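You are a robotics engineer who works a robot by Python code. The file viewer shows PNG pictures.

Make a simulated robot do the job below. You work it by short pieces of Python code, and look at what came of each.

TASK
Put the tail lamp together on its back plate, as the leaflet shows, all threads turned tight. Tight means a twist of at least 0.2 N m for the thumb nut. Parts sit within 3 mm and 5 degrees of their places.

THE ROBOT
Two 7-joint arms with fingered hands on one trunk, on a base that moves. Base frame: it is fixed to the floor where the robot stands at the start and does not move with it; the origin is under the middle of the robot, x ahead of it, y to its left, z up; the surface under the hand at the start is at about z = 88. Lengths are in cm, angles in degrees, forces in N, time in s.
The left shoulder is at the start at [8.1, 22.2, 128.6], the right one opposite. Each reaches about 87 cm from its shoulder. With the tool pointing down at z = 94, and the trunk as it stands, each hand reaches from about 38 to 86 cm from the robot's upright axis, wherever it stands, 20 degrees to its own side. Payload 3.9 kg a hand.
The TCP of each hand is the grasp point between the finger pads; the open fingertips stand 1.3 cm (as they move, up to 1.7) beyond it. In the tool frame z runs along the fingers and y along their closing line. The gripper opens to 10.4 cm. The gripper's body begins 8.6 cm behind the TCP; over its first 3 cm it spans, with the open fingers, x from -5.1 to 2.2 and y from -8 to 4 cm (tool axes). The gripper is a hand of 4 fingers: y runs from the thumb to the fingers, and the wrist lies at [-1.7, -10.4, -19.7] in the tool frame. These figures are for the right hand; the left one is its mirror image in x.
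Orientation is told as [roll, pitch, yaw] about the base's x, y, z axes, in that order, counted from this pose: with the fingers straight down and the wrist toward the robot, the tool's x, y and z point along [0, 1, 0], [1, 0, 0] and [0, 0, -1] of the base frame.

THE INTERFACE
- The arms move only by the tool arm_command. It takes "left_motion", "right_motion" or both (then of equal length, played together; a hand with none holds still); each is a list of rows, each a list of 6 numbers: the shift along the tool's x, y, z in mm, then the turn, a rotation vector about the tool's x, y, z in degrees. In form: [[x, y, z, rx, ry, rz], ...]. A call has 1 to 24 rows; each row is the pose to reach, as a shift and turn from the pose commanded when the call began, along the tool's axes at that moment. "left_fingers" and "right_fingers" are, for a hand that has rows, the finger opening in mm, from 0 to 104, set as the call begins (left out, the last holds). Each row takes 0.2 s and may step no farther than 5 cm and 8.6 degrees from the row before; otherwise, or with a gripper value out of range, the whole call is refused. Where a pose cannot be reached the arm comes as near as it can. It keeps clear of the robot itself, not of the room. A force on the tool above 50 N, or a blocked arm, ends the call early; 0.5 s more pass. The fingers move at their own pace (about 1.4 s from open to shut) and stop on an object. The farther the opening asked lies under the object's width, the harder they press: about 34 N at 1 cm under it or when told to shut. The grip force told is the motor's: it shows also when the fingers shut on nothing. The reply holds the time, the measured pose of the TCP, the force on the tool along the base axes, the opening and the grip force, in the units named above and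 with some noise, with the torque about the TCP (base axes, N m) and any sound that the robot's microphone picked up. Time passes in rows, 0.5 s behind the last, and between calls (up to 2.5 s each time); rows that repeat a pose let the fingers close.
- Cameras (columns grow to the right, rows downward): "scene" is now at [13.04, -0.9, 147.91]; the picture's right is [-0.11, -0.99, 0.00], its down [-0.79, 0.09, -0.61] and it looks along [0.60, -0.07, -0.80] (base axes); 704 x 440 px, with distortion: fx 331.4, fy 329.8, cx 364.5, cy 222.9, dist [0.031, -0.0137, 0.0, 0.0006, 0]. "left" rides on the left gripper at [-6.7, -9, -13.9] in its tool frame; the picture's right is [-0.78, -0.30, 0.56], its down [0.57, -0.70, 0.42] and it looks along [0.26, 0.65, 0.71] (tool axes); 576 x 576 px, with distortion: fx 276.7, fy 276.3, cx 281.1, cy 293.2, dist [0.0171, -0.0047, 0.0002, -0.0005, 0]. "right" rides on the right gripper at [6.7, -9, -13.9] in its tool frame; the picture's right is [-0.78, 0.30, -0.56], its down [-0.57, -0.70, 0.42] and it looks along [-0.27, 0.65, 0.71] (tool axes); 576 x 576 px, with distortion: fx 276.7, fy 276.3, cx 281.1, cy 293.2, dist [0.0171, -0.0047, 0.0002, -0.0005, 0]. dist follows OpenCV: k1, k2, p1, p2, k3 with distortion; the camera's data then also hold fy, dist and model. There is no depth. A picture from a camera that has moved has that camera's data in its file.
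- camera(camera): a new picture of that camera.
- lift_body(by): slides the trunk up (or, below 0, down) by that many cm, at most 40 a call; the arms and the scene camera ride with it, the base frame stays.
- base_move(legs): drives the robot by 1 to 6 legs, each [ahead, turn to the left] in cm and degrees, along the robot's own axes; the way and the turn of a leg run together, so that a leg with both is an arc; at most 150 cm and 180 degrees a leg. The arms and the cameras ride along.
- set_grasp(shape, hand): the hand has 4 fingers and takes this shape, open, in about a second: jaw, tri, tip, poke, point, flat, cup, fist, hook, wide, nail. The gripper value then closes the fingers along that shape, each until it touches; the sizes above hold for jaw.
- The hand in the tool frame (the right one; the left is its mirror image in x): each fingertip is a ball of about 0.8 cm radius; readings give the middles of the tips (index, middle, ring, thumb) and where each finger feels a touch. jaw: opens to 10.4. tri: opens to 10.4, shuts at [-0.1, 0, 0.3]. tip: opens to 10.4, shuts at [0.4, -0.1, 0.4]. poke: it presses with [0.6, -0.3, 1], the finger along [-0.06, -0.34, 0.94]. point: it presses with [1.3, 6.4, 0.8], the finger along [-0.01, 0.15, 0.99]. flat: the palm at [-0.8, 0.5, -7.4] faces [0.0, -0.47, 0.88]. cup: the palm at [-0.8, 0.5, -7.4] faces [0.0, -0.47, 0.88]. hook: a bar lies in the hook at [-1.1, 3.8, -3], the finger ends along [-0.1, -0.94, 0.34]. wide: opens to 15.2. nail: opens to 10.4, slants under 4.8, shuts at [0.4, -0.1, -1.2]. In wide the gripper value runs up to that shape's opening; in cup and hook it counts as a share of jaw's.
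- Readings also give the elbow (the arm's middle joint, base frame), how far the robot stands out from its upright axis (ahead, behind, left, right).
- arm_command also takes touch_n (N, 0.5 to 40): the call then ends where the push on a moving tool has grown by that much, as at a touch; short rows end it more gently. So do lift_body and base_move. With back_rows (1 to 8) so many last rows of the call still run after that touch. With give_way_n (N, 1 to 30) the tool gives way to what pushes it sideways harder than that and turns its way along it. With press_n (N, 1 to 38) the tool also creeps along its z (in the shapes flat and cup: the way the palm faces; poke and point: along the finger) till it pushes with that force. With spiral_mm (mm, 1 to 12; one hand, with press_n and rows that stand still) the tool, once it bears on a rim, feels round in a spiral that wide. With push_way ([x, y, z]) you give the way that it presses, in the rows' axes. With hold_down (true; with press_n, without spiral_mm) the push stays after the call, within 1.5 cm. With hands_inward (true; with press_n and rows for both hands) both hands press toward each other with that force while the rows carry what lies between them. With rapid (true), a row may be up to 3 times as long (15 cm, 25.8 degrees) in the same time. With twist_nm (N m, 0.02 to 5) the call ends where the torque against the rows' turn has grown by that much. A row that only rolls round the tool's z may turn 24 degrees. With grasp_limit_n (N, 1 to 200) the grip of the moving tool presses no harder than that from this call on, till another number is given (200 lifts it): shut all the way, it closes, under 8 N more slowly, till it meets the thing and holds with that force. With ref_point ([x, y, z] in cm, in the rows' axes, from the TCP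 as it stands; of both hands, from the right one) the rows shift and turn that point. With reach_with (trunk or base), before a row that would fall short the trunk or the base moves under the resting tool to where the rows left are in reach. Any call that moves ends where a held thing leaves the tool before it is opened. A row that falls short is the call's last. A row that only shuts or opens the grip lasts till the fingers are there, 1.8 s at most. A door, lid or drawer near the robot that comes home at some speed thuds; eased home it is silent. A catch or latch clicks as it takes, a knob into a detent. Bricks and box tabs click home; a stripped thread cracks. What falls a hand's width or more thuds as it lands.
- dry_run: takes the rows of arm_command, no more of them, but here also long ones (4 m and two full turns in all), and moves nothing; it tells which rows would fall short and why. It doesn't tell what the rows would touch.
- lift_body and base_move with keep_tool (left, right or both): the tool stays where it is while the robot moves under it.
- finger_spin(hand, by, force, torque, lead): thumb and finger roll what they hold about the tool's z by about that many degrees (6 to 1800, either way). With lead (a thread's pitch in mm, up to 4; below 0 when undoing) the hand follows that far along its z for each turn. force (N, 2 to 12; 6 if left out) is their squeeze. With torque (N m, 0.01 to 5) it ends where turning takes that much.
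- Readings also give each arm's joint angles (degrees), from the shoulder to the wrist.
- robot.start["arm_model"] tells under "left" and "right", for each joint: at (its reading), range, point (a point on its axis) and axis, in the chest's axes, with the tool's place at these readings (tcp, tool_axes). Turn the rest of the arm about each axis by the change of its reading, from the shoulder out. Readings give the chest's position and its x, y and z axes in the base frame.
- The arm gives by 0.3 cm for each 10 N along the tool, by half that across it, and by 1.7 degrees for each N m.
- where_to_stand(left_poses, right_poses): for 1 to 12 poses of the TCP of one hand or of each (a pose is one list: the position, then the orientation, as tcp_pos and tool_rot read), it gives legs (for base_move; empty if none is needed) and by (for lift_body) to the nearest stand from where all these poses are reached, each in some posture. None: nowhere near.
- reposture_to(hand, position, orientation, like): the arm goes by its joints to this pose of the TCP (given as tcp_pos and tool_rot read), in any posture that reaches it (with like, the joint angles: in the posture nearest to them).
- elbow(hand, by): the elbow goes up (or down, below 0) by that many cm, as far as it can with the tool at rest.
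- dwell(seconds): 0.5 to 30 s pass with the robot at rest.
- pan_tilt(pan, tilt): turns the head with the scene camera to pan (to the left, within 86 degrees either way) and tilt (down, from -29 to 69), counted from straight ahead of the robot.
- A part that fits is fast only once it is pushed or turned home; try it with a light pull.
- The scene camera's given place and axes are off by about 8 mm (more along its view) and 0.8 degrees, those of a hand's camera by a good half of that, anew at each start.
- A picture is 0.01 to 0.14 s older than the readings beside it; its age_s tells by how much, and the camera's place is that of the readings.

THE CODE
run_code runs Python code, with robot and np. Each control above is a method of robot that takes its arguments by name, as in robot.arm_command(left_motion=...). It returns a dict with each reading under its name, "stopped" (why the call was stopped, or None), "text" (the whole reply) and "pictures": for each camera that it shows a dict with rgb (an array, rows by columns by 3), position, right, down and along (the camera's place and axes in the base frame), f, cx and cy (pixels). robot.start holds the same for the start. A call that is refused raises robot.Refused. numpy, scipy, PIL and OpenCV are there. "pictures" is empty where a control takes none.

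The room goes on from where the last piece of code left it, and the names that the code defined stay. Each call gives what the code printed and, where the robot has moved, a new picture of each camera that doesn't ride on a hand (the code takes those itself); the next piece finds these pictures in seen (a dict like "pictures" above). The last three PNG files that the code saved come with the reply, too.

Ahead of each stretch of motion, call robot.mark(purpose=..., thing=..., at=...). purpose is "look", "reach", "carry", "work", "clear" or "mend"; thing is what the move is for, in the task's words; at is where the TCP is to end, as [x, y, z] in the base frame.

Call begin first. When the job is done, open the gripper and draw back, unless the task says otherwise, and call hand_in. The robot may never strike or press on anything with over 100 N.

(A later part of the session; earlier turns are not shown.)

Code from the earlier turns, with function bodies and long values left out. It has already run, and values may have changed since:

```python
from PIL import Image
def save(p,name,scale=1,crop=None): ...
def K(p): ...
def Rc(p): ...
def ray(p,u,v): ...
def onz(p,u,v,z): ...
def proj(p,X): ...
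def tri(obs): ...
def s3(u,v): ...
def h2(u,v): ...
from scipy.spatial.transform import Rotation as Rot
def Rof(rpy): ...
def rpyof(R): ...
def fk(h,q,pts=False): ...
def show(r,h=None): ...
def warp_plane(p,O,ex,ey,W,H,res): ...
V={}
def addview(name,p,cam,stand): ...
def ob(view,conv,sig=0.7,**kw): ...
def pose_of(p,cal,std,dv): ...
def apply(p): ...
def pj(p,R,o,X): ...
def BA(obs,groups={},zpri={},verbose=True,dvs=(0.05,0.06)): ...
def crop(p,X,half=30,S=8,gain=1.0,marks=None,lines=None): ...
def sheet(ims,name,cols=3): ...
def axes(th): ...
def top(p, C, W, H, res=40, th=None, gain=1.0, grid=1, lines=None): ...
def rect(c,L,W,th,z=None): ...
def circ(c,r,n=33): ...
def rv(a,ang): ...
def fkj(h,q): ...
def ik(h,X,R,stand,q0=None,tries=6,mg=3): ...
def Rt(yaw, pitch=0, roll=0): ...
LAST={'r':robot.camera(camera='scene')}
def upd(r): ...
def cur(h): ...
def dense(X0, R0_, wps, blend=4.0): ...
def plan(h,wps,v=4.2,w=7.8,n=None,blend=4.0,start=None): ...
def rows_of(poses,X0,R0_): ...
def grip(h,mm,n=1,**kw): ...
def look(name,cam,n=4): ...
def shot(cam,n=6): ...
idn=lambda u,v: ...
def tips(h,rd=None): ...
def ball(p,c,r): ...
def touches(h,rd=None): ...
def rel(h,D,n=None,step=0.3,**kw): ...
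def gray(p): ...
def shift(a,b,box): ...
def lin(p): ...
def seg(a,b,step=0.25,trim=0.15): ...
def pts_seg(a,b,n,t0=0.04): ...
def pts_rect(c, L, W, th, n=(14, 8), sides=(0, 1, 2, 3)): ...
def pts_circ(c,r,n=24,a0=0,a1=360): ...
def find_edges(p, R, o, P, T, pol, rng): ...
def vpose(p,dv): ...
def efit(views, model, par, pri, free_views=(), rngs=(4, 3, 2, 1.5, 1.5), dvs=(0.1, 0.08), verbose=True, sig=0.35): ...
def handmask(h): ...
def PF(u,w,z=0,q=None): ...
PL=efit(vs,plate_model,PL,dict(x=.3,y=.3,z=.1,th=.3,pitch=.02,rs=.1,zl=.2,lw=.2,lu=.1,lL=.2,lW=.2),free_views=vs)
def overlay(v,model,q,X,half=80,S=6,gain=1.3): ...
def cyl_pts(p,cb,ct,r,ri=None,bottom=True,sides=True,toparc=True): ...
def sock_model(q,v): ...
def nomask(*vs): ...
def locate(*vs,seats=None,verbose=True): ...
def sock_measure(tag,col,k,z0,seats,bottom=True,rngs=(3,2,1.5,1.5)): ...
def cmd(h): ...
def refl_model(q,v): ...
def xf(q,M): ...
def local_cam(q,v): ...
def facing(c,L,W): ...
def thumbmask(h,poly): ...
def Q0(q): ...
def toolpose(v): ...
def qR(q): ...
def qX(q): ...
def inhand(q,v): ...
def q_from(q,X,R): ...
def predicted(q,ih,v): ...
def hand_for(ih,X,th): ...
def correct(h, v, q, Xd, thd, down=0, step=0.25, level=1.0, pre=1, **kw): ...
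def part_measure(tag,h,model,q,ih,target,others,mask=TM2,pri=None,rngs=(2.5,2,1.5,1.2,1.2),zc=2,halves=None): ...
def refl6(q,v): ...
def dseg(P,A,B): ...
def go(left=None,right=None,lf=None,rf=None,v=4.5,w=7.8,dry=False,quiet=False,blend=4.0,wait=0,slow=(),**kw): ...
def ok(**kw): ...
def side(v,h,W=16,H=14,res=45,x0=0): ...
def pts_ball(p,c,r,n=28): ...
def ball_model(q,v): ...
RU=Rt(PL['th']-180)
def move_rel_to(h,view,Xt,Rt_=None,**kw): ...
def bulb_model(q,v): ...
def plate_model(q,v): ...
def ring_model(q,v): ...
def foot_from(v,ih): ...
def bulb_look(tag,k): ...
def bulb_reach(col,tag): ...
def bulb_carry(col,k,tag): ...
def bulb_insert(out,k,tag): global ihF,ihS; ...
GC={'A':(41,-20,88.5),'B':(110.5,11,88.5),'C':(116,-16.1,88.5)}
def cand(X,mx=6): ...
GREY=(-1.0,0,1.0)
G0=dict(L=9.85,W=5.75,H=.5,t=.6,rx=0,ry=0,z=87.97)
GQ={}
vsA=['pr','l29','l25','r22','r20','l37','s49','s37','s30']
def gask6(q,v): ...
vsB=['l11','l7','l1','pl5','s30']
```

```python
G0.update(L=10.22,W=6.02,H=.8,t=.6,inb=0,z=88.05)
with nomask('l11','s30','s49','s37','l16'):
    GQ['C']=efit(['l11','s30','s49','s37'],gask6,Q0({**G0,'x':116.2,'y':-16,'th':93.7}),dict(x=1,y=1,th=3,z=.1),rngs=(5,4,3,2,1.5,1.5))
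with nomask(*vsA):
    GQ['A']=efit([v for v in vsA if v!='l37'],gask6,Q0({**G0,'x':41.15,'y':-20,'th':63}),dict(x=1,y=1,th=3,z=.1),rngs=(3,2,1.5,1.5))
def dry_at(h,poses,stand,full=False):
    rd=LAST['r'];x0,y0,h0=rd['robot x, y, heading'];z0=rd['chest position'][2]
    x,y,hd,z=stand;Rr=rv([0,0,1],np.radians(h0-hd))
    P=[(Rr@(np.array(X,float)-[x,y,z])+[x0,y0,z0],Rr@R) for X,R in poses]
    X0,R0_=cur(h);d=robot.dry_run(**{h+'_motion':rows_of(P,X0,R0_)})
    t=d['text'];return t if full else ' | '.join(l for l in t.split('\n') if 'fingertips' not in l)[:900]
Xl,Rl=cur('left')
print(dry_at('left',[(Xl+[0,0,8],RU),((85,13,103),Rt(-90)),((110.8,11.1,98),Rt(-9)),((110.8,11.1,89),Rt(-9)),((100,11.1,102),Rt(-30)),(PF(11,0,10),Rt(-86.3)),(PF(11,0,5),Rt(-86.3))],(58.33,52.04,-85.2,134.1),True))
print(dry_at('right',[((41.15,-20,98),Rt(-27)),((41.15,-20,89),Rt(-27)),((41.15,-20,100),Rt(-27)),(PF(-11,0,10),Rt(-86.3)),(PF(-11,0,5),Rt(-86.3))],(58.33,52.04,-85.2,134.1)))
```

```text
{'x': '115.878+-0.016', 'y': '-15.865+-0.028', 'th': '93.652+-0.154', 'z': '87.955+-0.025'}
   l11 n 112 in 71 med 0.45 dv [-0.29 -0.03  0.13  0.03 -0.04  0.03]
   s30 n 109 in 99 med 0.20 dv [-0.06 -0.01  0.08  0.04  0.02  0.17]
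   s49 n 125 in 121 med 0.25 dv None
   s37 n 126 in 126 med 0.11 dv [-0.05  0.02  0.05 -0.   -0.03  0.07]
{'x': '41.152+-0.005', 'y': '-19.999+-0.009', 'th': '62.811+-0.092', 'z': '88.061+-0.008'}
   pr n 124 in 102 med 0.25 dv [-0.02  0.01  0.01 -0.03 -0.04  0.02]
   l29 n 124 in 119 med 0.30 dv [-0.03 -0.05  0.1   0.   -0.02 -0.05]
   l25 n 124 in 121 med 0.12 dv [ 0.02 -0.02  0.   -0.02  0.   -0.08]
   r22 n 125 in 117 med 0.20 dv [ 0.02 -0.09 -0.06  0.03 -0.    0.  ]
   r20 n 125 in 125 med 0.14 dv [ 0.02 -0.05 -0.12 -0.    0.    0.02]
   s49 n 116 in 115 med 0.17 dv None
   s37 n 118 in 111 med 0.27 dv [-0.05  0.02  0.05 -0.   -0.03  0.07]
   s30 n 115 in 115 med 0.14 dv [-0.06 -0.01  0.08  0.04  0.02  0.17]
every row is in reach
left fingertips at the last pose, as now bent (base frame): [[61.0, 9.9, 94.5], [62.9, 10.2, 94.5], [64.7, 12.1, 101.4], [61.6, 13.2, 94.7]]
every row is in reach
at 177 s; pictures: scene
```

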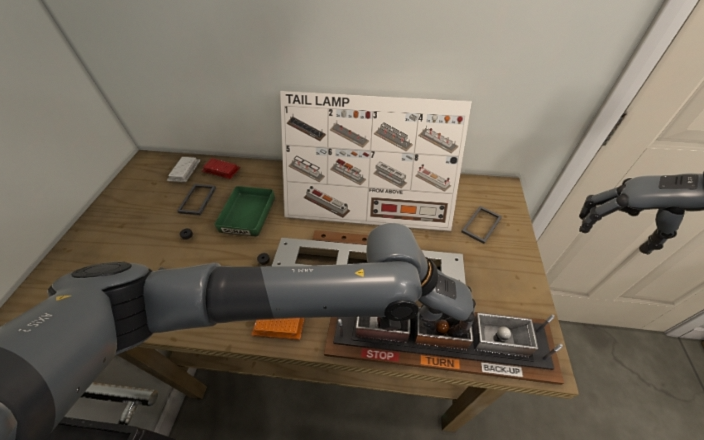

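```python
def short(t):
    return 'OK' if 'every row is in reach' in t else t[:230]
pre=[(Xl+[0,0,8],RU),((85,10,103),Rt(-90))]
for st in [(58.33,52.04,-85.2,122),(58.33,52.04,-85.2,114),(58.7,47,-85.2,134),(58.7,47,-85.2,122),(59,44,-85.2,134),(59,44,-85.2,124),(59.3,41,-85.2,134),(59.3,41,-85.2,124)]:
    print(st)
    off=np.array([st[0]-58.33,st[1]-52.04,st[3]-134.1]);pr_=[(np.array(X)+off,R) for X,R in pre]
    T={'C':[((115.9,-15.9,98),Rt(3.7)),((115.9,-15.9,89),Rt(3.7))],
       'red0':[((115.3,-28.3,89.5),Rt(-98.3))],'red20':[((115.3,-28.3,89.5),Rt(-98.3,20,-15))],
       'wh':[((125.4,-26.3,89.5),Rt(3.7,15,25))],'whL':[((125.4,-26.3,89.5),Rt(-86.3,20,-15))],
       'STOP':[(PF(11,0,10),Rt(-86.3)),(PF(11,0,5),Rt(-86.3))],'TURN':[(PF(0,0,10),Rt(-86.3)),(PF(0,0,5),Rt(-86.3))],'BACK':[(PF(-11,0,10),Rt(-86.3)),(PF(-11,0,5),Rt(-86.3))]}
    for k,p in T.items(): print('   ',k,short(dry_at('left',pr_+p,st)))
sheet([crop(V['l11'],(115.3,-28.3,89),40,8,1.6),crop(V['l11'],(125.4,-26.3,89),40,8,1.6)]+[crop(V[v],(82.1,13.7,89),80,4,1.6) for s_,v,_,_ in cand((82.1,13.7,89),40)[::6]],'a.png',3)
print(cand((82.1,13.7,89),40))
```

```text
the rows are in re
    STOP OK
    TURN OK
    BACK OK
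(58.7, 47, -85.2, 122)
    C OK
    red0 left hand would fall short: row 3 (row 3: the arm is stretched; short by 5.9 cm and 1.0 degrees; no clear posture reaches the last pose from here; it does with the base 20.0 cm ahead and 0.0 to the left; with reach_with the robot 
    red20 OK
    wh left hand would fall short: row 3 (row 3: the arm is stretched; short by 3.1 cm and 6.0 degrees; the last pose is in reach with the trunk moved by -15.0 cm; with reach_with the robot looks for a place from which the rows are in re
    whL left hand would fall short: row 3 (row 3: the arm is stretched; short by 2.2 cm and 1.0 degrees; the last pose is in reach with the trunk moved by -10.0 cm; with reach_with the robot looks for a place from which the rows are in re
    STOP OK
    TURN left hand would fall short: row 3 (row 3: the arm would meet the robot's body; short by 4.1 cm and 0.0 degrees; another posture of the arm reaches the last pose; with reach_with the robot looks for a place from which the rows are 
    BACK left hand would fall short: row 3, 4 (row 3: the arm would meet the robot's body; short by 11.0 cm and 1.0 degrees; another posture of the arm reaches the last pose; with reach_with the robot looks for a place from which the rows 
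(59, 44, -85.2, 134)
    C OK
    red0 left hand would fall short: row 3 (row 3: the arm is stretched; short by 6.7 cm and 1.0 degrees; no clear posture reaches the last pose from here; it does with the base 10.0 cm ahead and 0.0 to the left and the trunk moved by -15.
    red20 left hand would fall short: row 3 (row 3: the arm is stretched; short by 2.0 cm and 1.0 degrees; the last pose is in reach with the trunk moved by -5.0 cm; with reach_with the robot looks for a place from which the rows are in rea
    wh left hand would fall short: row 3 (row 3: the arm is stretched; short by 5.1 cm and 10.0 degrees; the last pose is in reach with the trunk moved by -15.0 cm; with reach_with the robot looks for a place from which the rows are in r
    whL left hand would fall short: row 3 (row 3: the arm is stretched; short by 5.0 cm and 3.0 degrees; the last pose is in reach with the trunk moved by -15.0 cm; with reach_with the robot looks for a place from which the rows are in re
    STOP OK
    TURN OK
    BACK OK
(59, 44, -85.2, 124)
    C OK
    red0 left hand would fall short: row 3 (row 3: the arm is stretched; short by 3.7 cm and 1.0 degrees; no clear posture reaches the last pose from here; it does with the base 10.0 cm ahead and 0.0 to the left; with reach_with the robot 
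    red20 OK
    wh left hand would fall short: row 3 (row 3: the arm is stretched; short by 1.3 cm and 2.0 degrees; the last pose is in reach with the trunk moved by -5.0 cm; with reach_with the robot looks for a place from which the rows are in rea
    whL left hand would fall short: row 3 (row 3: the arm is stretched; short by 0.5 cm and 0.0 degrees; the last pose is in reach with the trunk moved by -5.0 cm; with reach_with the robot looks for a place from which the rows are in rea
    STOP left hand would fall short: row 3, 4 (row 3: the arm would meet the robot's body; short by 15.0 cm and 2.0 degrees; another posture of the arm reaches the last pose; with reach_with the robot looks for a place from which the rows 
    TURN left hand would fall short: row 3 (row 3: the arm would meet the robot's body; short by 3.2 cm and 0.0 degrees; another posture of the arm reaches the last pose; with reach_with the robot looks for a place from which the rows are 
    BACK left hand would fall short: row 3, 4 (row 3: the arm would meet the robot's body; short by 10.3 cm and 1.0 degrees; another posture of the arm reaches the last pose; with reach_with the robot looks for a place from which the rows 
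(59.3, 41, -85.2, 134)
    C OK
    red0 left hand would fall short: row 3 (row 3: the arm is stretched; short by 4.2 cm and 1.0 degrees; the last pose is in reach with the trunk moved by -15.0 cm; with reach_with the robot looks for a place from which the rows are in re
    red20 OK
    wh left hand would fall short: row 3 (row 3: the arm is stretched; short by 2.9 cm and 5.0 degrees; the last pose is in reach with the trunk moved by -5.0 cm; with reach_with the robot looks for a place from which the rows are in rea
    whL left hand would fall short: row 3 (row 3: the arm is stretched; short by 2.3 cm and 1.0 degrees; the last pose is in reach with the trunk moved by -5.0 cm; with reach_with the robot looks for a place from which the rows are in rea
    STOP left hand would fall short: row 3 (row 3: the arm would meet the robot's body; short by 11.1 cm and 1.0 degrees; another posture of the arm reaches the last pose; with reach_with the robot looks for a place from which the rows are
    TURN left hand would fall short: row 3 (row 3: the arm would meet the robot's body; short by 6.6 cm and 0.0 degrees; another posture of the arm reaches the last pose; with reach_with the robot looks for a place from which the rows are 
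    BACK left hand would fall short: row 3 (row 3: the arm would meet the robot's body; short by 8.7 cm and 0.0 degrees; another posture of the arm reaches the last pose; with reach_with the robot looks for a place from which the rows are 
(59.3, 41, -85.2, 124)
    C OK
    red0 left hand would fall short: row 3 (row 3: the arm is stretched; short by 1.1 cm and 0.0 degrees; the last pose is in reach with the trunk moved by -5.0 cm; with reach_with the robot looks for a place from which the rows are in rea
    red20 OK
    wh OK
    whL OK
    STOP left hand would fall short: row 3, 4 (row 3: the arm would meet the robot's body; short by 19.2 cm and 3.0 degrees; another posture of the arm reaches the last pose; with reach_with the robot looks for a place from which the rows 
    TURN left hand would fall short: row 3, 4 (row 3: the arm would meet the robot's body; short by 9.1 cm and 0.0 degrees; the last pose is in reach with the trunk moved by 10.0 cm; with reach_with the robot looks for a place from which t
    BACK left hand would fall short: row 3, 4 (row 3: the arm would meet the robot's body; short by 11.6 cm and 1.0 degrees; the last pose is in reach with the trunk moved by -5.0 cm; with reach_with the robot looks for a place from which 
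[(np.float64(28.0), 'r21', [269, 289], 27), (np.float64(25.9), 'r20', [33, 176], 29), (np.float64(25.9), 'r19', [37, 179], 29), (np.float64(15.7), 'l2', [384, 265], 55), (np.float64(13.8), 'l7', [424, 146], 39), (np.float64(13.0), 'l15', [117, 557], 32), (np.float64(12.9), 'l14', [121, 556], 33), (np.float64(12.8), 'l1', [412, 303], 64), (np.float64(12.7), 'l13', [127, 553], 33), (np.float64(12.5), 'l37', [82, 496], 37), (np.float64(12.5), 'l12', [126, 551], 33), (np.float64(12.3), 'l36', [88, 495], 38), (np.float64(12.3), 'l17', [407, 141], 37), (np.float64(12.3), 'l16', [408, 141], 37), (np.float64(11.9), 'l23', [435, 447], 82), (np.float64(11.9), 'l22', [436, 447], 82), (np.float64(11.9), 'l21', [436, 447], 82), (np.float64(11.9), 'l20', [436, 447], 82), (np.float64(11.9), 'l19', [436, 447], 82), (np.float64(11.9), 'l18', [436, 447], 82), (np.float64(11.8), 'l35', [104, 498], 40), (np.float64(11.7), 'l34', [105, 503], 40), (np.float64(9.5), 'l29', [67, 524], 25), (np.float64(9.4), 'l28', [72, 524], 25), (np.float64(9.4), 'l27', [70, 521], 25), (np.float64(9.4), 'l26', [71, 523], 26), (np.float64(9.1), 'l25', [85, 523], 27), (np.float64(9.0), 'l24', [87, 519], 27), (np.float64(7.2), 'pl5', [503, 446], 88), (np.float64(6.1), 'r30', [67, 18], 26), (np.float64(5.7), 'r49', [117, 44], 27), (np.float64(5.7), 'pr', [136, 133], 37), (np.float64(5.6), 'r48', [117, 45], 27), (np.float64(5.6), 'r45', [117, 45], 27), (np.float64(5.6), 'r41', [117, 45], 27), (np.float64(5.6), 'r37', [117, 45], 27), (np.float64(5.6), 'r36', [117, 45], 27), (np.float64(5.6), 'r35', [117, 45], 27), (np.float64(5.6), 'r34', [117, 45], 27), (np.float64(5.4), 'r29', [147, 61], 27)]
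at 177 s; pictures: scene, a.png
```

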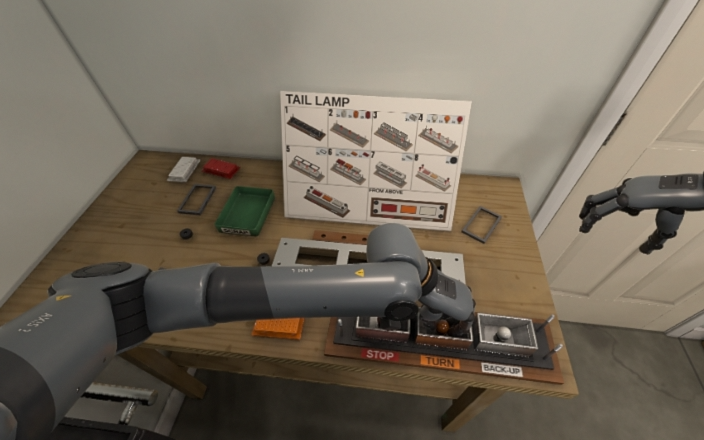

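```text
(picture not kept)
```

```python
import re
def short(t):
    if 'every row is in reach' in t: return 'OK'
    m=re.search(r'\(row \d+: ([^;]*); short by ([^;]*);',t);return (m.group(1)[4:30]+' '+m.group(2)) if m else t[:80]
for st in [(58.33,52.04,-85.2,126),(58.33,52.04,-85.2,122),(58.7,47,-85.2,134),(58.8,46,-85.2,134),(58.9,45,-85.2,134),(58.5,50,-85.2,128)]:
    off=np.array([st[0]-58.33,st[1]-52.04,st[3]-134.1]);pr_=[(np.array(X)+off,R) for X,R in pre]
    print(st,{k:short(dry_at('left',pr_+T[k],st)) for k in ('C','STOP','TURN','BACK')})
print(LAST['r']['text'][-900:])
```

```text
(58.33, 52.04, -85.2, 126) {'C': 'arm is stretched 0.7 cm and 2.0 degrees', 'STOP': 'OK', 'TURN': 'OK', 'BACK': 'OK'}
(58.33, 52.04, -85.2, 122) {'C': 'arm is stretched 0.6 cm and 1.0 degrees', 'STOP': 'OK', 'TURN': 'OK', 'BACK': 'OK'}
(58.7, 47, -85.2, 134) {'C': 'arm is stretched 2.9 cm and 0.0 degrees', 'STOP': 'OK', 'TURN': 'OK', 'BACK': 'OK'}
(58.8, 46, -85.2, 134) {'C': 'OK', 'STOP': 'OK', 'TURN': 'OK', 'BACK': 'OK'}
(58.9, 45, -85.2, 134) {'C': 'OK', 'STOP': 'OK', 'TURN': 'OK', 'BACK': 'OK'}
(58.5, 50, -85.2, 128) {'C': 'arm is stretched 4.4 cm and 0.0 degrees', 'STOP': 'OK', 'TURN': 'OK', 'BACK': 'OK'}
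ol_rot: [0.0, -0.2, -24.8]
right_wrist_force: [-0.6, 0.0, -0.5]
right_ft_torque: [-0.01, 0.0, 0.01]
right_finger_gap: 7.66
right_gripper_force: 0.0
right_shape: tri
right_fingertips: [[1.03, 4.43, 0.39], [-1.07, 4.51, 0.32], [-3.0, -0.74, -5.4], [0.09, -4.58, 0.35]]
right_joint angles: [17.2, 39.3, 13.7, 97.0, 70.9, -99.3, -50.4]
right_elbow: [19.32, 30.58, 114.04]
left joints allow a turn about the tool's z of: [180.0, -110.0]
trunk travel left (down, up): [-79.5, 14.5]
robot x, y, heading: [58.33, 52.04, -85.2]
stands out: [59.8, 24.3, 37.8, 53.2]
chest position: [58.44, 52.01, 134.04]
chest axes: [[0.0812, -0.9967, -0.0003], [0.9967, 0.0812, 0.0], [0.0001, -0.0003, 1.0]]
head pan, tilt: [5.9, 49.9]
heard: snap
stops so far: 1
stopped in row 12 (left hand): the force on the tool changed by as much as was asked; the commanded pose now lies on the row's line, as far along as the tool got
at 177 s; pictures: scene
```

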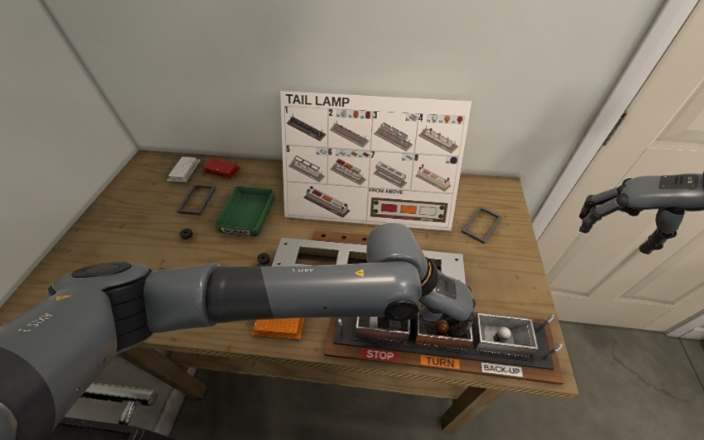

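```python
def gtarget(k,yaw,z): return np.array([GQ[k]['x'],GQ[k]['y'],z]),Rt(yaw)
TB=gtarget('B',GQ['B']['th']-90,90.3);TA=gtarget('A',GQ['A']['th']-90,90.3)
robot.mark(purpose='clear',thing='orange bulb',at=[50.9,10.6,98.5])
Xl,Rl=cmd('left')
r=go(left=[(Xl+[0,0,5.2],Rl)],lf=25,wait=2,v=3.0)
Xl,Rl=cur('left');Xr,Rr=cur('right')
wl=[(Xl+[2,0,4],Rt(-170),4),((80,11,104),Rt(-92),10),(TB[0]+[-2,0,8],Rt(-14),5),(TB[0]+[0,0,3],TB[1],2),TB]
wr=[(TA[0]+[-1.5,2,9],TA[1],6),(TA[0]+[0,0,3],TA[1],2),TA]
print(ok(left=wl,right=wr))
if ok(left=wl,right=wr):
    robot.mark(purpose='reach',thing='gaskets',at=TB[0].round(1).tolist())
    r=go(left=wl,right=wr,lf=66,rf=66,slow=['left','right'])
    look('l50','left',6);look('r50','right',6);look('s50','scene',6)
    sheet([Image.fromarray(np.asarray(V[v]['rgb']).astype(np.uint8)).resize((900,900),Image.BICUBIC) for v in ('l50','r50')],'a.png',2)
```

```text
{'clock': 179.2, 'stopped': None, 'robot x, y, heading': [58.33, 52.04, -85.2], 'chest position': [58.43, 52.03, 134.05]}
left pos [50.96 10.69 98.46] rot [   0.    -0.2 -176.2] F [ 0.  -0.1  0. ] T [-0.02 -0.03 -0.01] gap 2.54 grip 0.1 q [ 47.2  33.2 -69.2 113.9  60.2 -56.1  -8.5]
  > left joints allow a turn about the tool's z of: [180.0, -120.0]
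  > stops so far: 1
6 rows; off by {'left': array([ 0.06, -0.03,  0.01])} elbows [93.49, 24.75, 118.54] [19.32, 30.58, 114.04]
25 rows: every row is in reach
left fingertips at the last pose, as now bent (base frame): [[112.6, 9.9, 89.9], [113.0, 11.9, 90.0], [110.6, 14.2, 95.7], [108.7, 11.5, 90.0]]
right fingertips at the last pose, as now bent (base frame): [[45.6, -21.0, 89.9], [44.6, -23.0, 89.9], [39.1, -22.3, 95.7], [37.1, -17.9, 90.0]]
True
25 rows: every row is in reach
left fingertips at the last pose, as now bent (base frame): [[112.6, 9.9, 89.9], [113.0, 11.9, 90.0], [110.6, 14.2, 95.7], [108.7, 11.5, 90.0]]
right fingertips at the last pose, as now bent (base frame): [[45.6, -21.0, 89.9], [44.6, -23.0, 89.9], [39.1, -22.3, 95.7], [37.1, -17.9, 90.0]]
{'clock': 185.9, 'stopped': None, 'robot x, y, heading': [58.33, 52.04, -85.2], 'chest position': [58.45, 52.03, 134.04]}
left pos [110.95  11.15  90.26] rot [ 0.2 -0.1 -8.8] F [ 0.5 -0.1  0.3] T [ 0.03 -0.03 -0.04] gap 6.52 grip 0.0 q [ -6.2  51.3 -18.9 103.    8.8 -85.1 102.5]
right pos [ 41.03 -20.03  90.26] rot [  0.    0.1 -27.1] F [-0.8  0.9 -0.2] T [0.   0.01 0.01] gap 6.78 grip 0.0 q [ 51.4  19.8 -11.3  33.   61.3 -64.4 -66. ]
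  > left joints allow a turn about the tool's z of: [80.0, -50.0]
  > right joints allow a turn about the tool's z of: [130.0, 0.0]
  > stops so far: 1
28 rows; off by {'left': array([ 0.15,  0.02, -0.04]), 'right': array([-0.12, -0.03, -0.04])} elbows [103.08, 48.8, 115.12] [33.64, 16.87, 120.32]
at 186 s; pictures: scene, a.png
```

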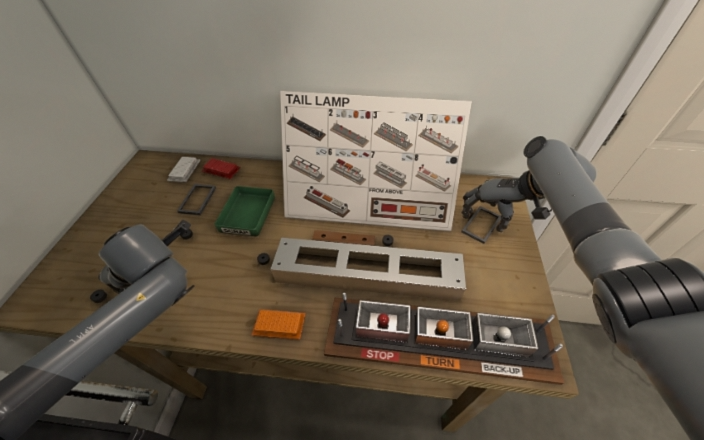

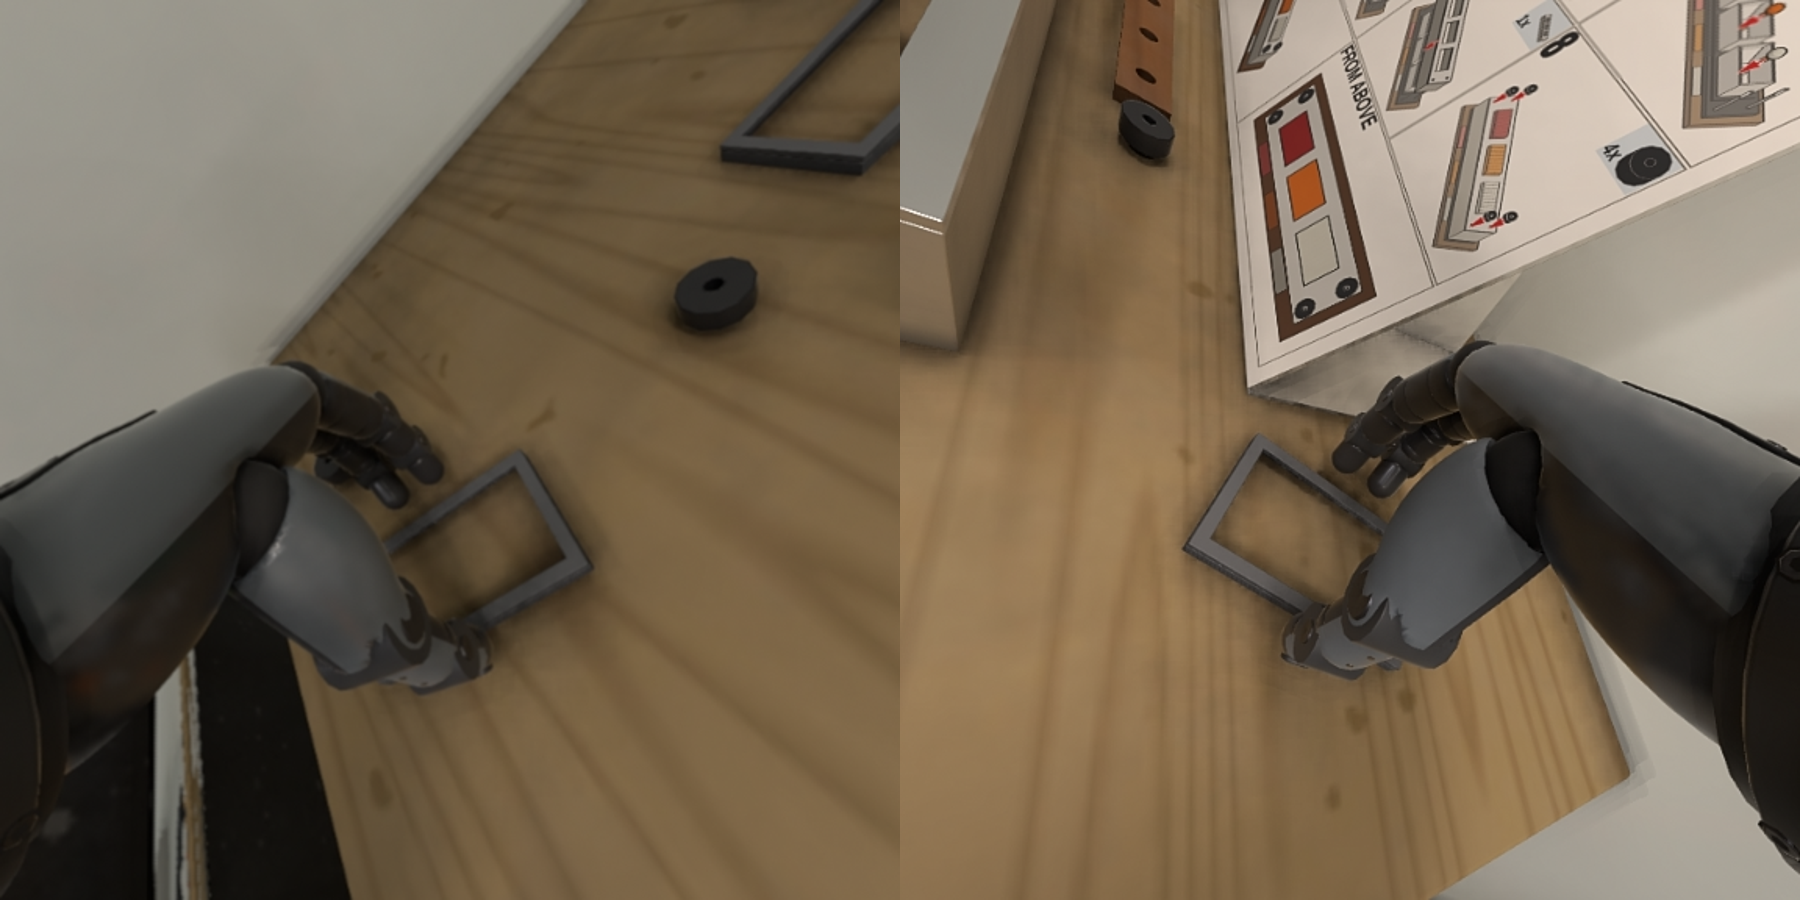

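```python
TM3=[(0,305),(100,258),(190,226),(210,262),(205,300),(225,315),(250,345),(255,368),(268,372),(280,393),(305,390),(318,410),(312,438),(270,448),(215,443),(145,382),(50,500),(0,576)]
GH={}
for v,k,h in (('l50','B','left'),('r50','A','right')):
    V[v]['mask']=thumbmask(h,TM3)
    q=efit([v],gask6,Q0(GQ[k]|dict(L=10.22,W=6.02,H=.8,t=.6,inb=0,z=88.03)),dict(x=.4,y=.4,th=2,z=.1),rngs=(5,3,2,1.5,1.5))
    ih=inhand(q,v);GH[k]=(q,ih);print(k,'in tool',ih[0],Rot.from_matrix(ih[1]).as_euler('zyx',degrees=True),'tcp(view)',toolpose(v)[0])
sheet([overlay(v,gask6,GH[k][0],qX(GH[k][0]),90,5,1.6) for v,k in (('l50','B'),('r50','A'))],'a.png',2)
```

```text
{'x': '110.432+-0.023', 'y': '11.143+-0.008', 'th': '80.910+-0.199', 'z': '88.023+-0.037'}
   l50 n 73 in 68 med 0.23 dv None
B in tool [-0.02 -0.33  2.24] [  -0.19    0.21 -179.77] tcp(view) [110.75  11.11  90.26]
{'x': '41.142+-0.017', 'y': '-20.007+-0.013', 'th': '62.753+-0.165', 'z': '88.041+-0.030'}
   r50 n 77 in 75 med 0.10 dv None
A in tool [0.13 0.13 2.25] [ -0.04  -0.16 179.8 ] tcp(view) [ 40.97 -20.06  90.29]
at 186 s; pictures: a.png
```

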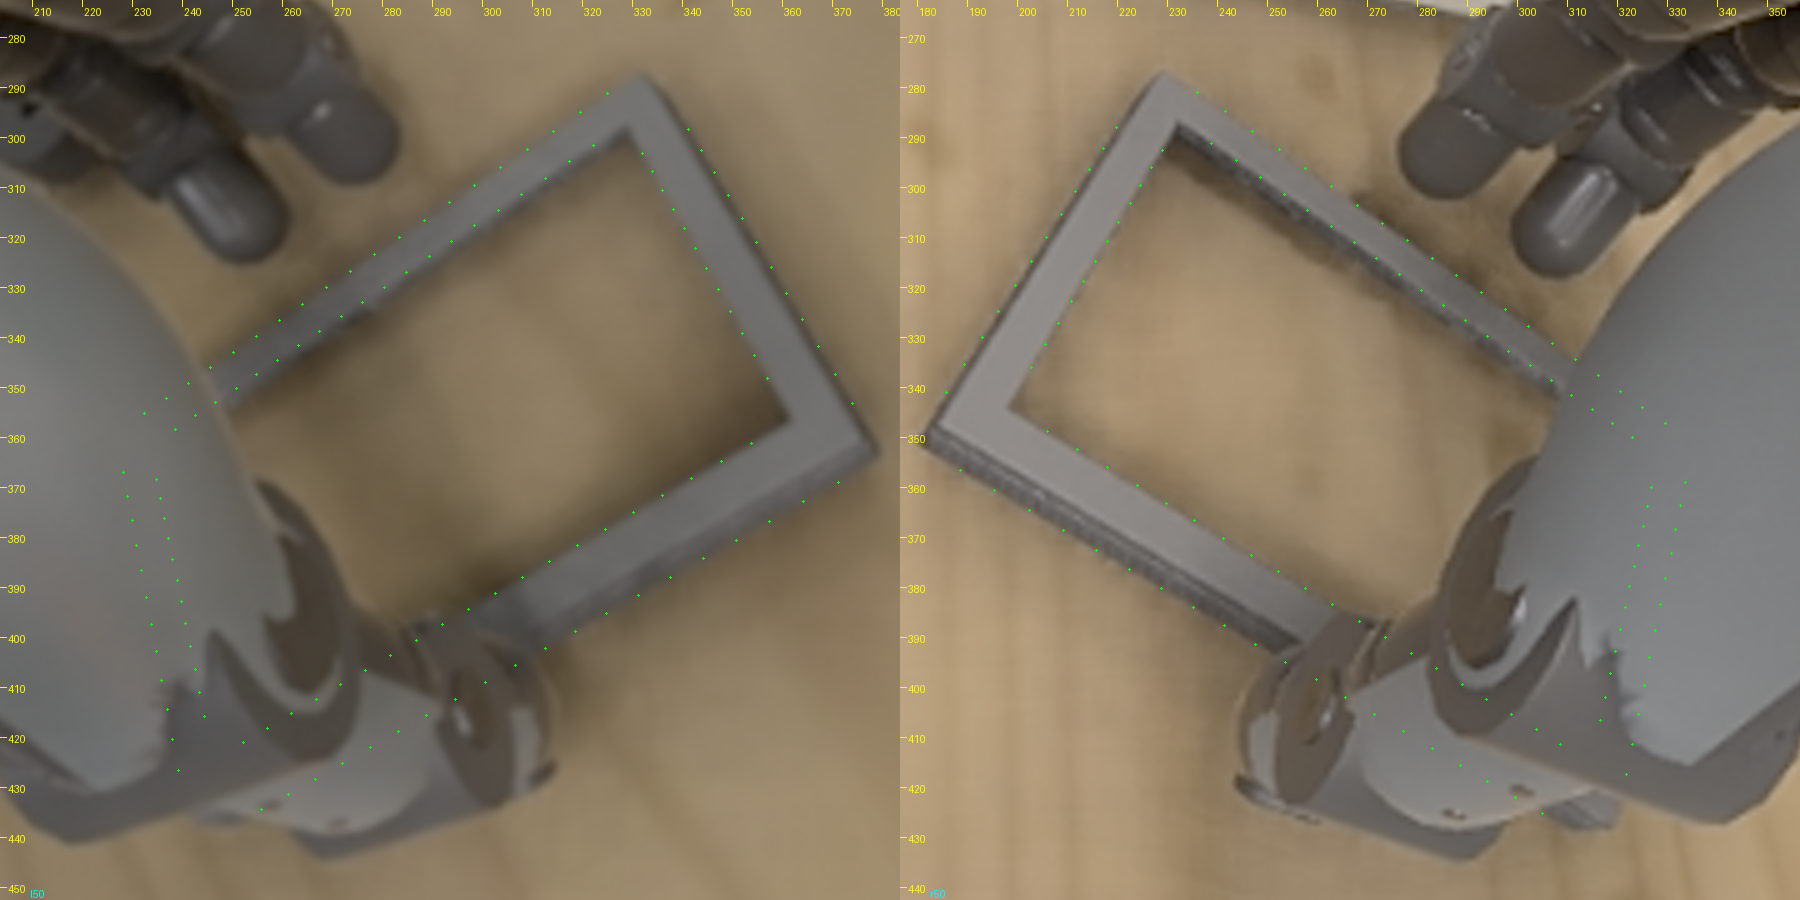

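```python
def lat_rows(ih,n=6,f=0.9):
    d=np.array([ih[0][0]*0.5,ih[0][1]*f,0])*10
    return [[d[0]*s,d[1]*s,0,0,0,0] for s in [0.7]+[1]*(n-1)]
r=upd(robot.arm_command(left_motion=lat_rows(GH['B'][1]),right_motion=lat_rows(GH['A'][1]),press_n=2));show(r)
```

```text
{'clock': 187.5, 'stopped': None, 'robot x, y, heading': [58.33, 52.04, -85.2], 'chest position': [58.47, 52.02, 134.04]}
left pos [110.55  11.21  89.72] rot [ 0.2 -0.1 -8.9] F [0.5 0.4 0.4] T [ 0.    0.02 -0.03] gap 6.52 grip 0.1 q [ -6.1  50.8 -19.5 102.6   8.2 -84.9 102.8]
right pos [ 41.36 -20.04  89.64] rot [  0.    0.1 -27.1] F [ 0.1 -0.2  0.4] T [-0.01  0.02 -0.03] gap 6.78 grip 0.2 q [ 52.3  19.4 -11.5  30.6  61.8 -63.5 -67.3]
  > left_mean force: [-0.06, 0.02, -0.14]
  > right_mean force: [0.07, -0.11, -0.16]
  > left joints allow a turn about the tool's z of: [80.0, -80.0]
  > right joints allow a turn about the tool's z of: [130.0, 0.0]
  > stops so far: 1
at 188 s; pictures: scene
```

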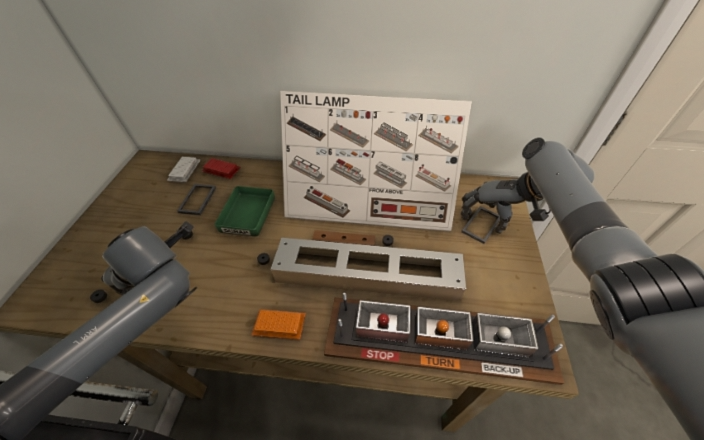

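```python
rows=[[0,0,z,0,0,0] for z in (2,4,4.5,4.5,4.5)]
r=upd(robot.arm_command(left_motion=rows,right_motion=rows,press_n=2));show(r)
print(r['left_fingertips'],r['right_fingertips'])
```

```text
{'clock': 189.2, 'stopped': None, 'robot x, y, heading': [58.33, 52.04, -85.2], 'chest position': [58.36, 52.06, 134.13]}
left pos [110.57  11.17  89.28] rot [-0.1 -0.1 -8.8] F [-0.1  0.   3.2] T [ 0.05 -0.11 -0.02] gap 6.55 grip 0.2 q [ -6.1  50.3 -19.9 101.8   7.7 -84.1 103.1]
right pos [ 41.33 -20.01  89.27] rot [ -0.2  -0.1 -27.2] F [-0.2 -0.4  2.3] T [-0.07 -0.05  0.  ] gap 6.37 grip 0.0 q [ 54.5  18.8 -11.7  25.9  63.2 -62.1 -69.8]
  > left_mean force: [0.05, 0.53, 2.71]
  > left_touch: [-, [1.07, 3.99, 1.3], -, -]
  > right_mean force: [-0.04, -0.32, 2.84]
  > right_touch: [-, [-1.1, 4.13, 1.28], -, -]
  > left joints allow a turn about the tool's z of: [80.0, -60.0]
  > right joints allow a turn about the tool's z of: [130.0, 0.0]
  > stops so far: 1
[[-1.03, 3.98, 0.37], [1.07, 4.07, 0.34], [3.04, -0.73, -5.4], [0.03, -4.2, 0.28]] [[1.07, 4.0, 0.41], [-1.1, 4.15, 0.42], [-3.0, -0.74, -5.4], [-0.08, -4.2, 0.26]]
at 189 s; pictures: scene
```

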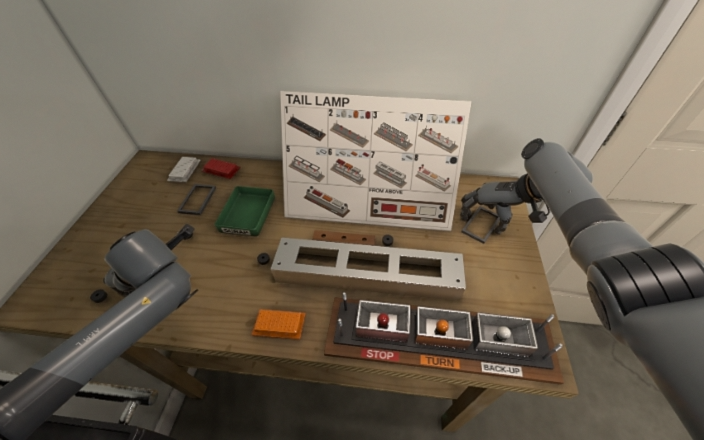

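```python
rows=[[0]*6]*3
r=upd(robot.arm_command(left_motion=rows,right_motion=rows,left_fingers=0,right_fingers=0,grasp_limit_n=5,press_n=2));show(r)
print(r['left_fingertips'],r['right_fingertips'])
look('l51','left',6);look('r51','right',6)
for v,k,h in (('l51','B','left'),('r51','A','right')):
    V[v]['mask']=thumbmask(h,TM3)
    q=efit([v],gask6,Q0(GH[k][0]),dict(x=.4,y=.4,th=2,z=.15,rx=1,ry=1),rngs=(5,3,2,1.5,1.5))
    ih=inhand(q,v);GH[k]=(q,ih);print(k,'in tool',ih[0],Rot.from_matrix(ih[1]).as_euler('zyx',degrees=True),'tcp(view)',toolpose(v)[0])
sheet([overlay(v,gask6,GH[k][0],qX(GH[k][0]),90,5,1.6) for v,k in (('l51','B'),('r51','A'))],'a.png',2)
```

```text
{'clock': 190.5, 'stopped': None, 'robot x, y, heading': [58.33, 52.04, -85.3], 'chest position': [58.36, 52.08, 134.14]}
left pos [110.57  11.17  89.32] rot [-0.1  0.  -8.9] F [ 0.  -0.2  2.6] T [ 0.03 -0.09 -0.01] gap 5.68 grip 4.9 q [ -6.1  50.3 -19.8 101.8   7.8 -84.1 103. ]
right pos [ 41.12 -19.96  89.33] rot [ -0.2   0.  -27.2] F [-0.1  0.8  3.6] T [-0.04 -0.05  0.03] gap 5.69 grip 4.8 q [ 54.6  18.8 -11.8  25.8  63.1 -62.2 -69.8]
  > left_mean force: [0.43, -0.12, 2.77]
  > left_touch: [[-1.0, 3.0, 0.43], [1.11, 3.21, 0.69], -, [0.02, -2.99, 0.39]]
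  > right_mean force: [0.44, 0.28, 3.18]
  > right_touch: [[0.96, 3.06, 0.53], [-1.12, 3.28, 0.93], -, [0.01, -3.09, 0.52]]
  > left joints allow a turn about the tool's z of: [80.0, -60.0]
  > right joints allow a turn about the tool's z of: [130.0, 0.0]
  > stops so far: 1
[[-0.94, 3.63, 0.5], [1.08, 3.63, 0.45], [3.06, -0.75, -5.85], [0.06, -3.72, 0.32]] [[1.04, 3.64, 0.35], [-1.04, 3.7, 0.4], [-3.0, -0.67, -5.78], [-0.01, -3.59, 0.26]]
{'x': '110.338+-0.050', 'y': '11.164+-0.011', 'th': '81.452+-0.259', 'z': '88.026+-0.079', 'rx': '0.168+-0.470', 'ry': '0.077+-0.517'}
   l51 n 62 in 55 med 0.16 dv None
B in tool [-0.02 -0.09  1.28] [   0.34   -0.12 -179.89] tcp(view) [110.43  11.17  89.31]
{'x': '41.158+-0.041', 'y': '-19.986+-0.030', 'th': '62.974+-0.264', 'z': '88.119+-0.073', 'rx': '0.188+-0.394', 'ry': '-0.340+-0.515'}
   r51 n 67 in 65 med 0.12 dv None
A in tool [0.02 0.18 1.34] [  0.05  -0.56 179.8 ] tcp(view) [ 40.99 -19.92  89.46]
at 191 s; pictures: scene, a.png
```

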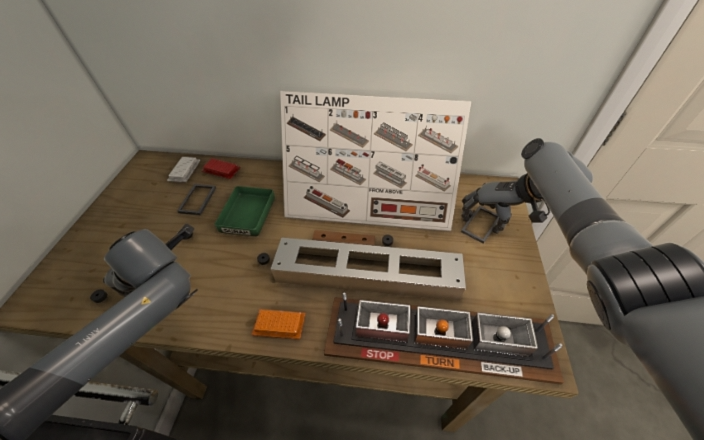

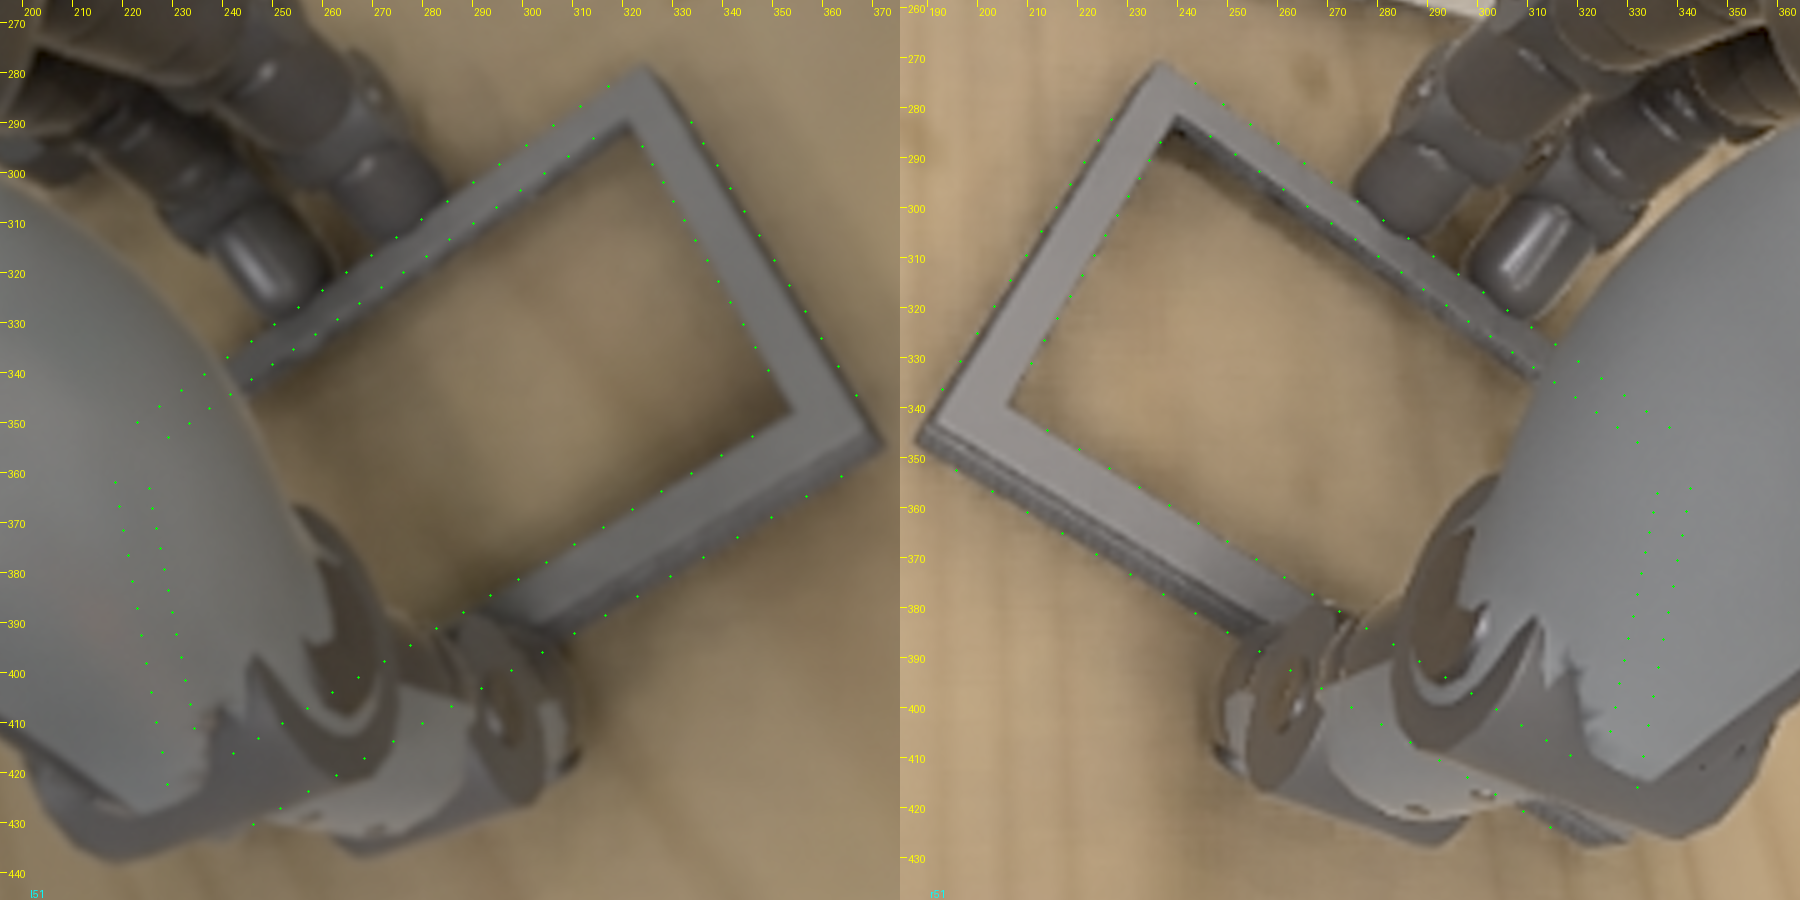

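```python
ZR=94.53
def gpose(k,cell,zb):
    q,ih=GH[k];th=PL['th']
    X=PF(11*cell,0,0);X[2]=zb
    R=Rt(-86.29);return X-R@np.array([ih[0][0],ih[0][1]*0.6,1.3]),R
Xl,Rl=cur('left');Xr,Rr=cur('right')
HL=gpose('B',1,ZR+0.5);HR=gpose('A',-1,ZR+0.5)
r=upd(robot.arm_command(left_motion=[[0,0,-6,0,0,0],[0,0,-15,0,0,0]],right_motion=[[0,0,-6,0,0,0],[0,0,-15,0,0,0]])) if False else None
wl=[(Xl+[0,0,3],Rl,1),(Xl+[-6,0,11.5],Rt(-22),6),(HL[0]+[6,0,4.5],Rt(-80),4),(HL[0]+[0,0,2.5],HL[1],1.5),HL]
wr=[(Xr+[0,0,3],Rr,1),(Xr+[-1,3,10.5],Rt(-35),5),(HR[0]+[0,-4,4],Rt(-82),4),(HR[0]+[0,0,2.2],HR[1],1.5),HR]
if ok(left=wl+[(HL[0]-[0,0,1.2],HL[1])],right=wr+[(HR[0]-[0,0,1.2],HR[1])]):
    robot.mark(purpose='carry',thing='gaskets',at=(HL[0]-[0,0,1]).round(1).tolist())
    r=go(left=wl,right=wr,v=3.8,slow=['left','right'])
    look('l52','left',8);look('r52','right',8);look('s52','scene',8)
    sheet([Image.fromarray(np.asarray(V[v]['rgb']).astype(np.uint8)).resize((900,900),Image.BICUBIC) for v in ('l52','r52')],'a.png',2)
```

```text
15 rows: every row is in reach
left fingertips at the last pose, as now bent (base frame): [[61.0, 7.6, 94.7], [63.1, 7.8, 94.7], [64.7, 12.2, 100.9], [61.5, 15.0, 94.8]]
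right fingertips at the last pose, as now bent (base frame): [[41.0, 6.5, 94.8], [38.9, 6.3, 94.8], [36.8, 10.6, 101.0], [39.6, 13.6, 94.9]]
{'clock': 195.0, 'stopped': None, 'robot x, y, heading': [58.33, 52.04, -85.2], 'chest position': [58.54, 52.08, 134.11]}
left pos [61.78 11.3  96.38] rot [  0.1   0.  -86.3] F [ 0.1 -0.4 -0.5] T [ 0.    0.01 -0.02] gap 5.62 grip 4.7 q [ 20.9  30.9 -69.6 122.8  -6.5 -90.7  77.4]
right pos [39.85 10.11 96.29] rot [  0.    0.  -86.1] F [ 0.4  0.4 -0.2] T [-0.01  0.01 -0.02] gap 5.62 grip 4.9 q [-24.9  13.4 -19.4 135.   -6.  -72.3  18.5]
  > left_touch: [[-1.03, 3.02, 0.42], [1.14, 2.98, 0.53], -, [-0.07, -3.02, 0.6]]
  > right_touch: [[1.02, 3.03, 0.47], [-1.13, 3.03, 0.37], -, [0.04, -2.99, 0.6]]
  > left joints allow a turn about the tool's z of: [280.0, -50.0]
  > right joints allow a turn about the tool's z of: [30.0, -260.0]
  > stops so far: 1
20 rows; off by {'left': array([-0.01,  0.  ,  0.05]), 'right': array([ 0.06,  0.08, -0.04])} elbows [93.7, 36.03, 110.41] [30.48, 53.25, 107.33]
at 195 s; pictures: scene, a.png
```

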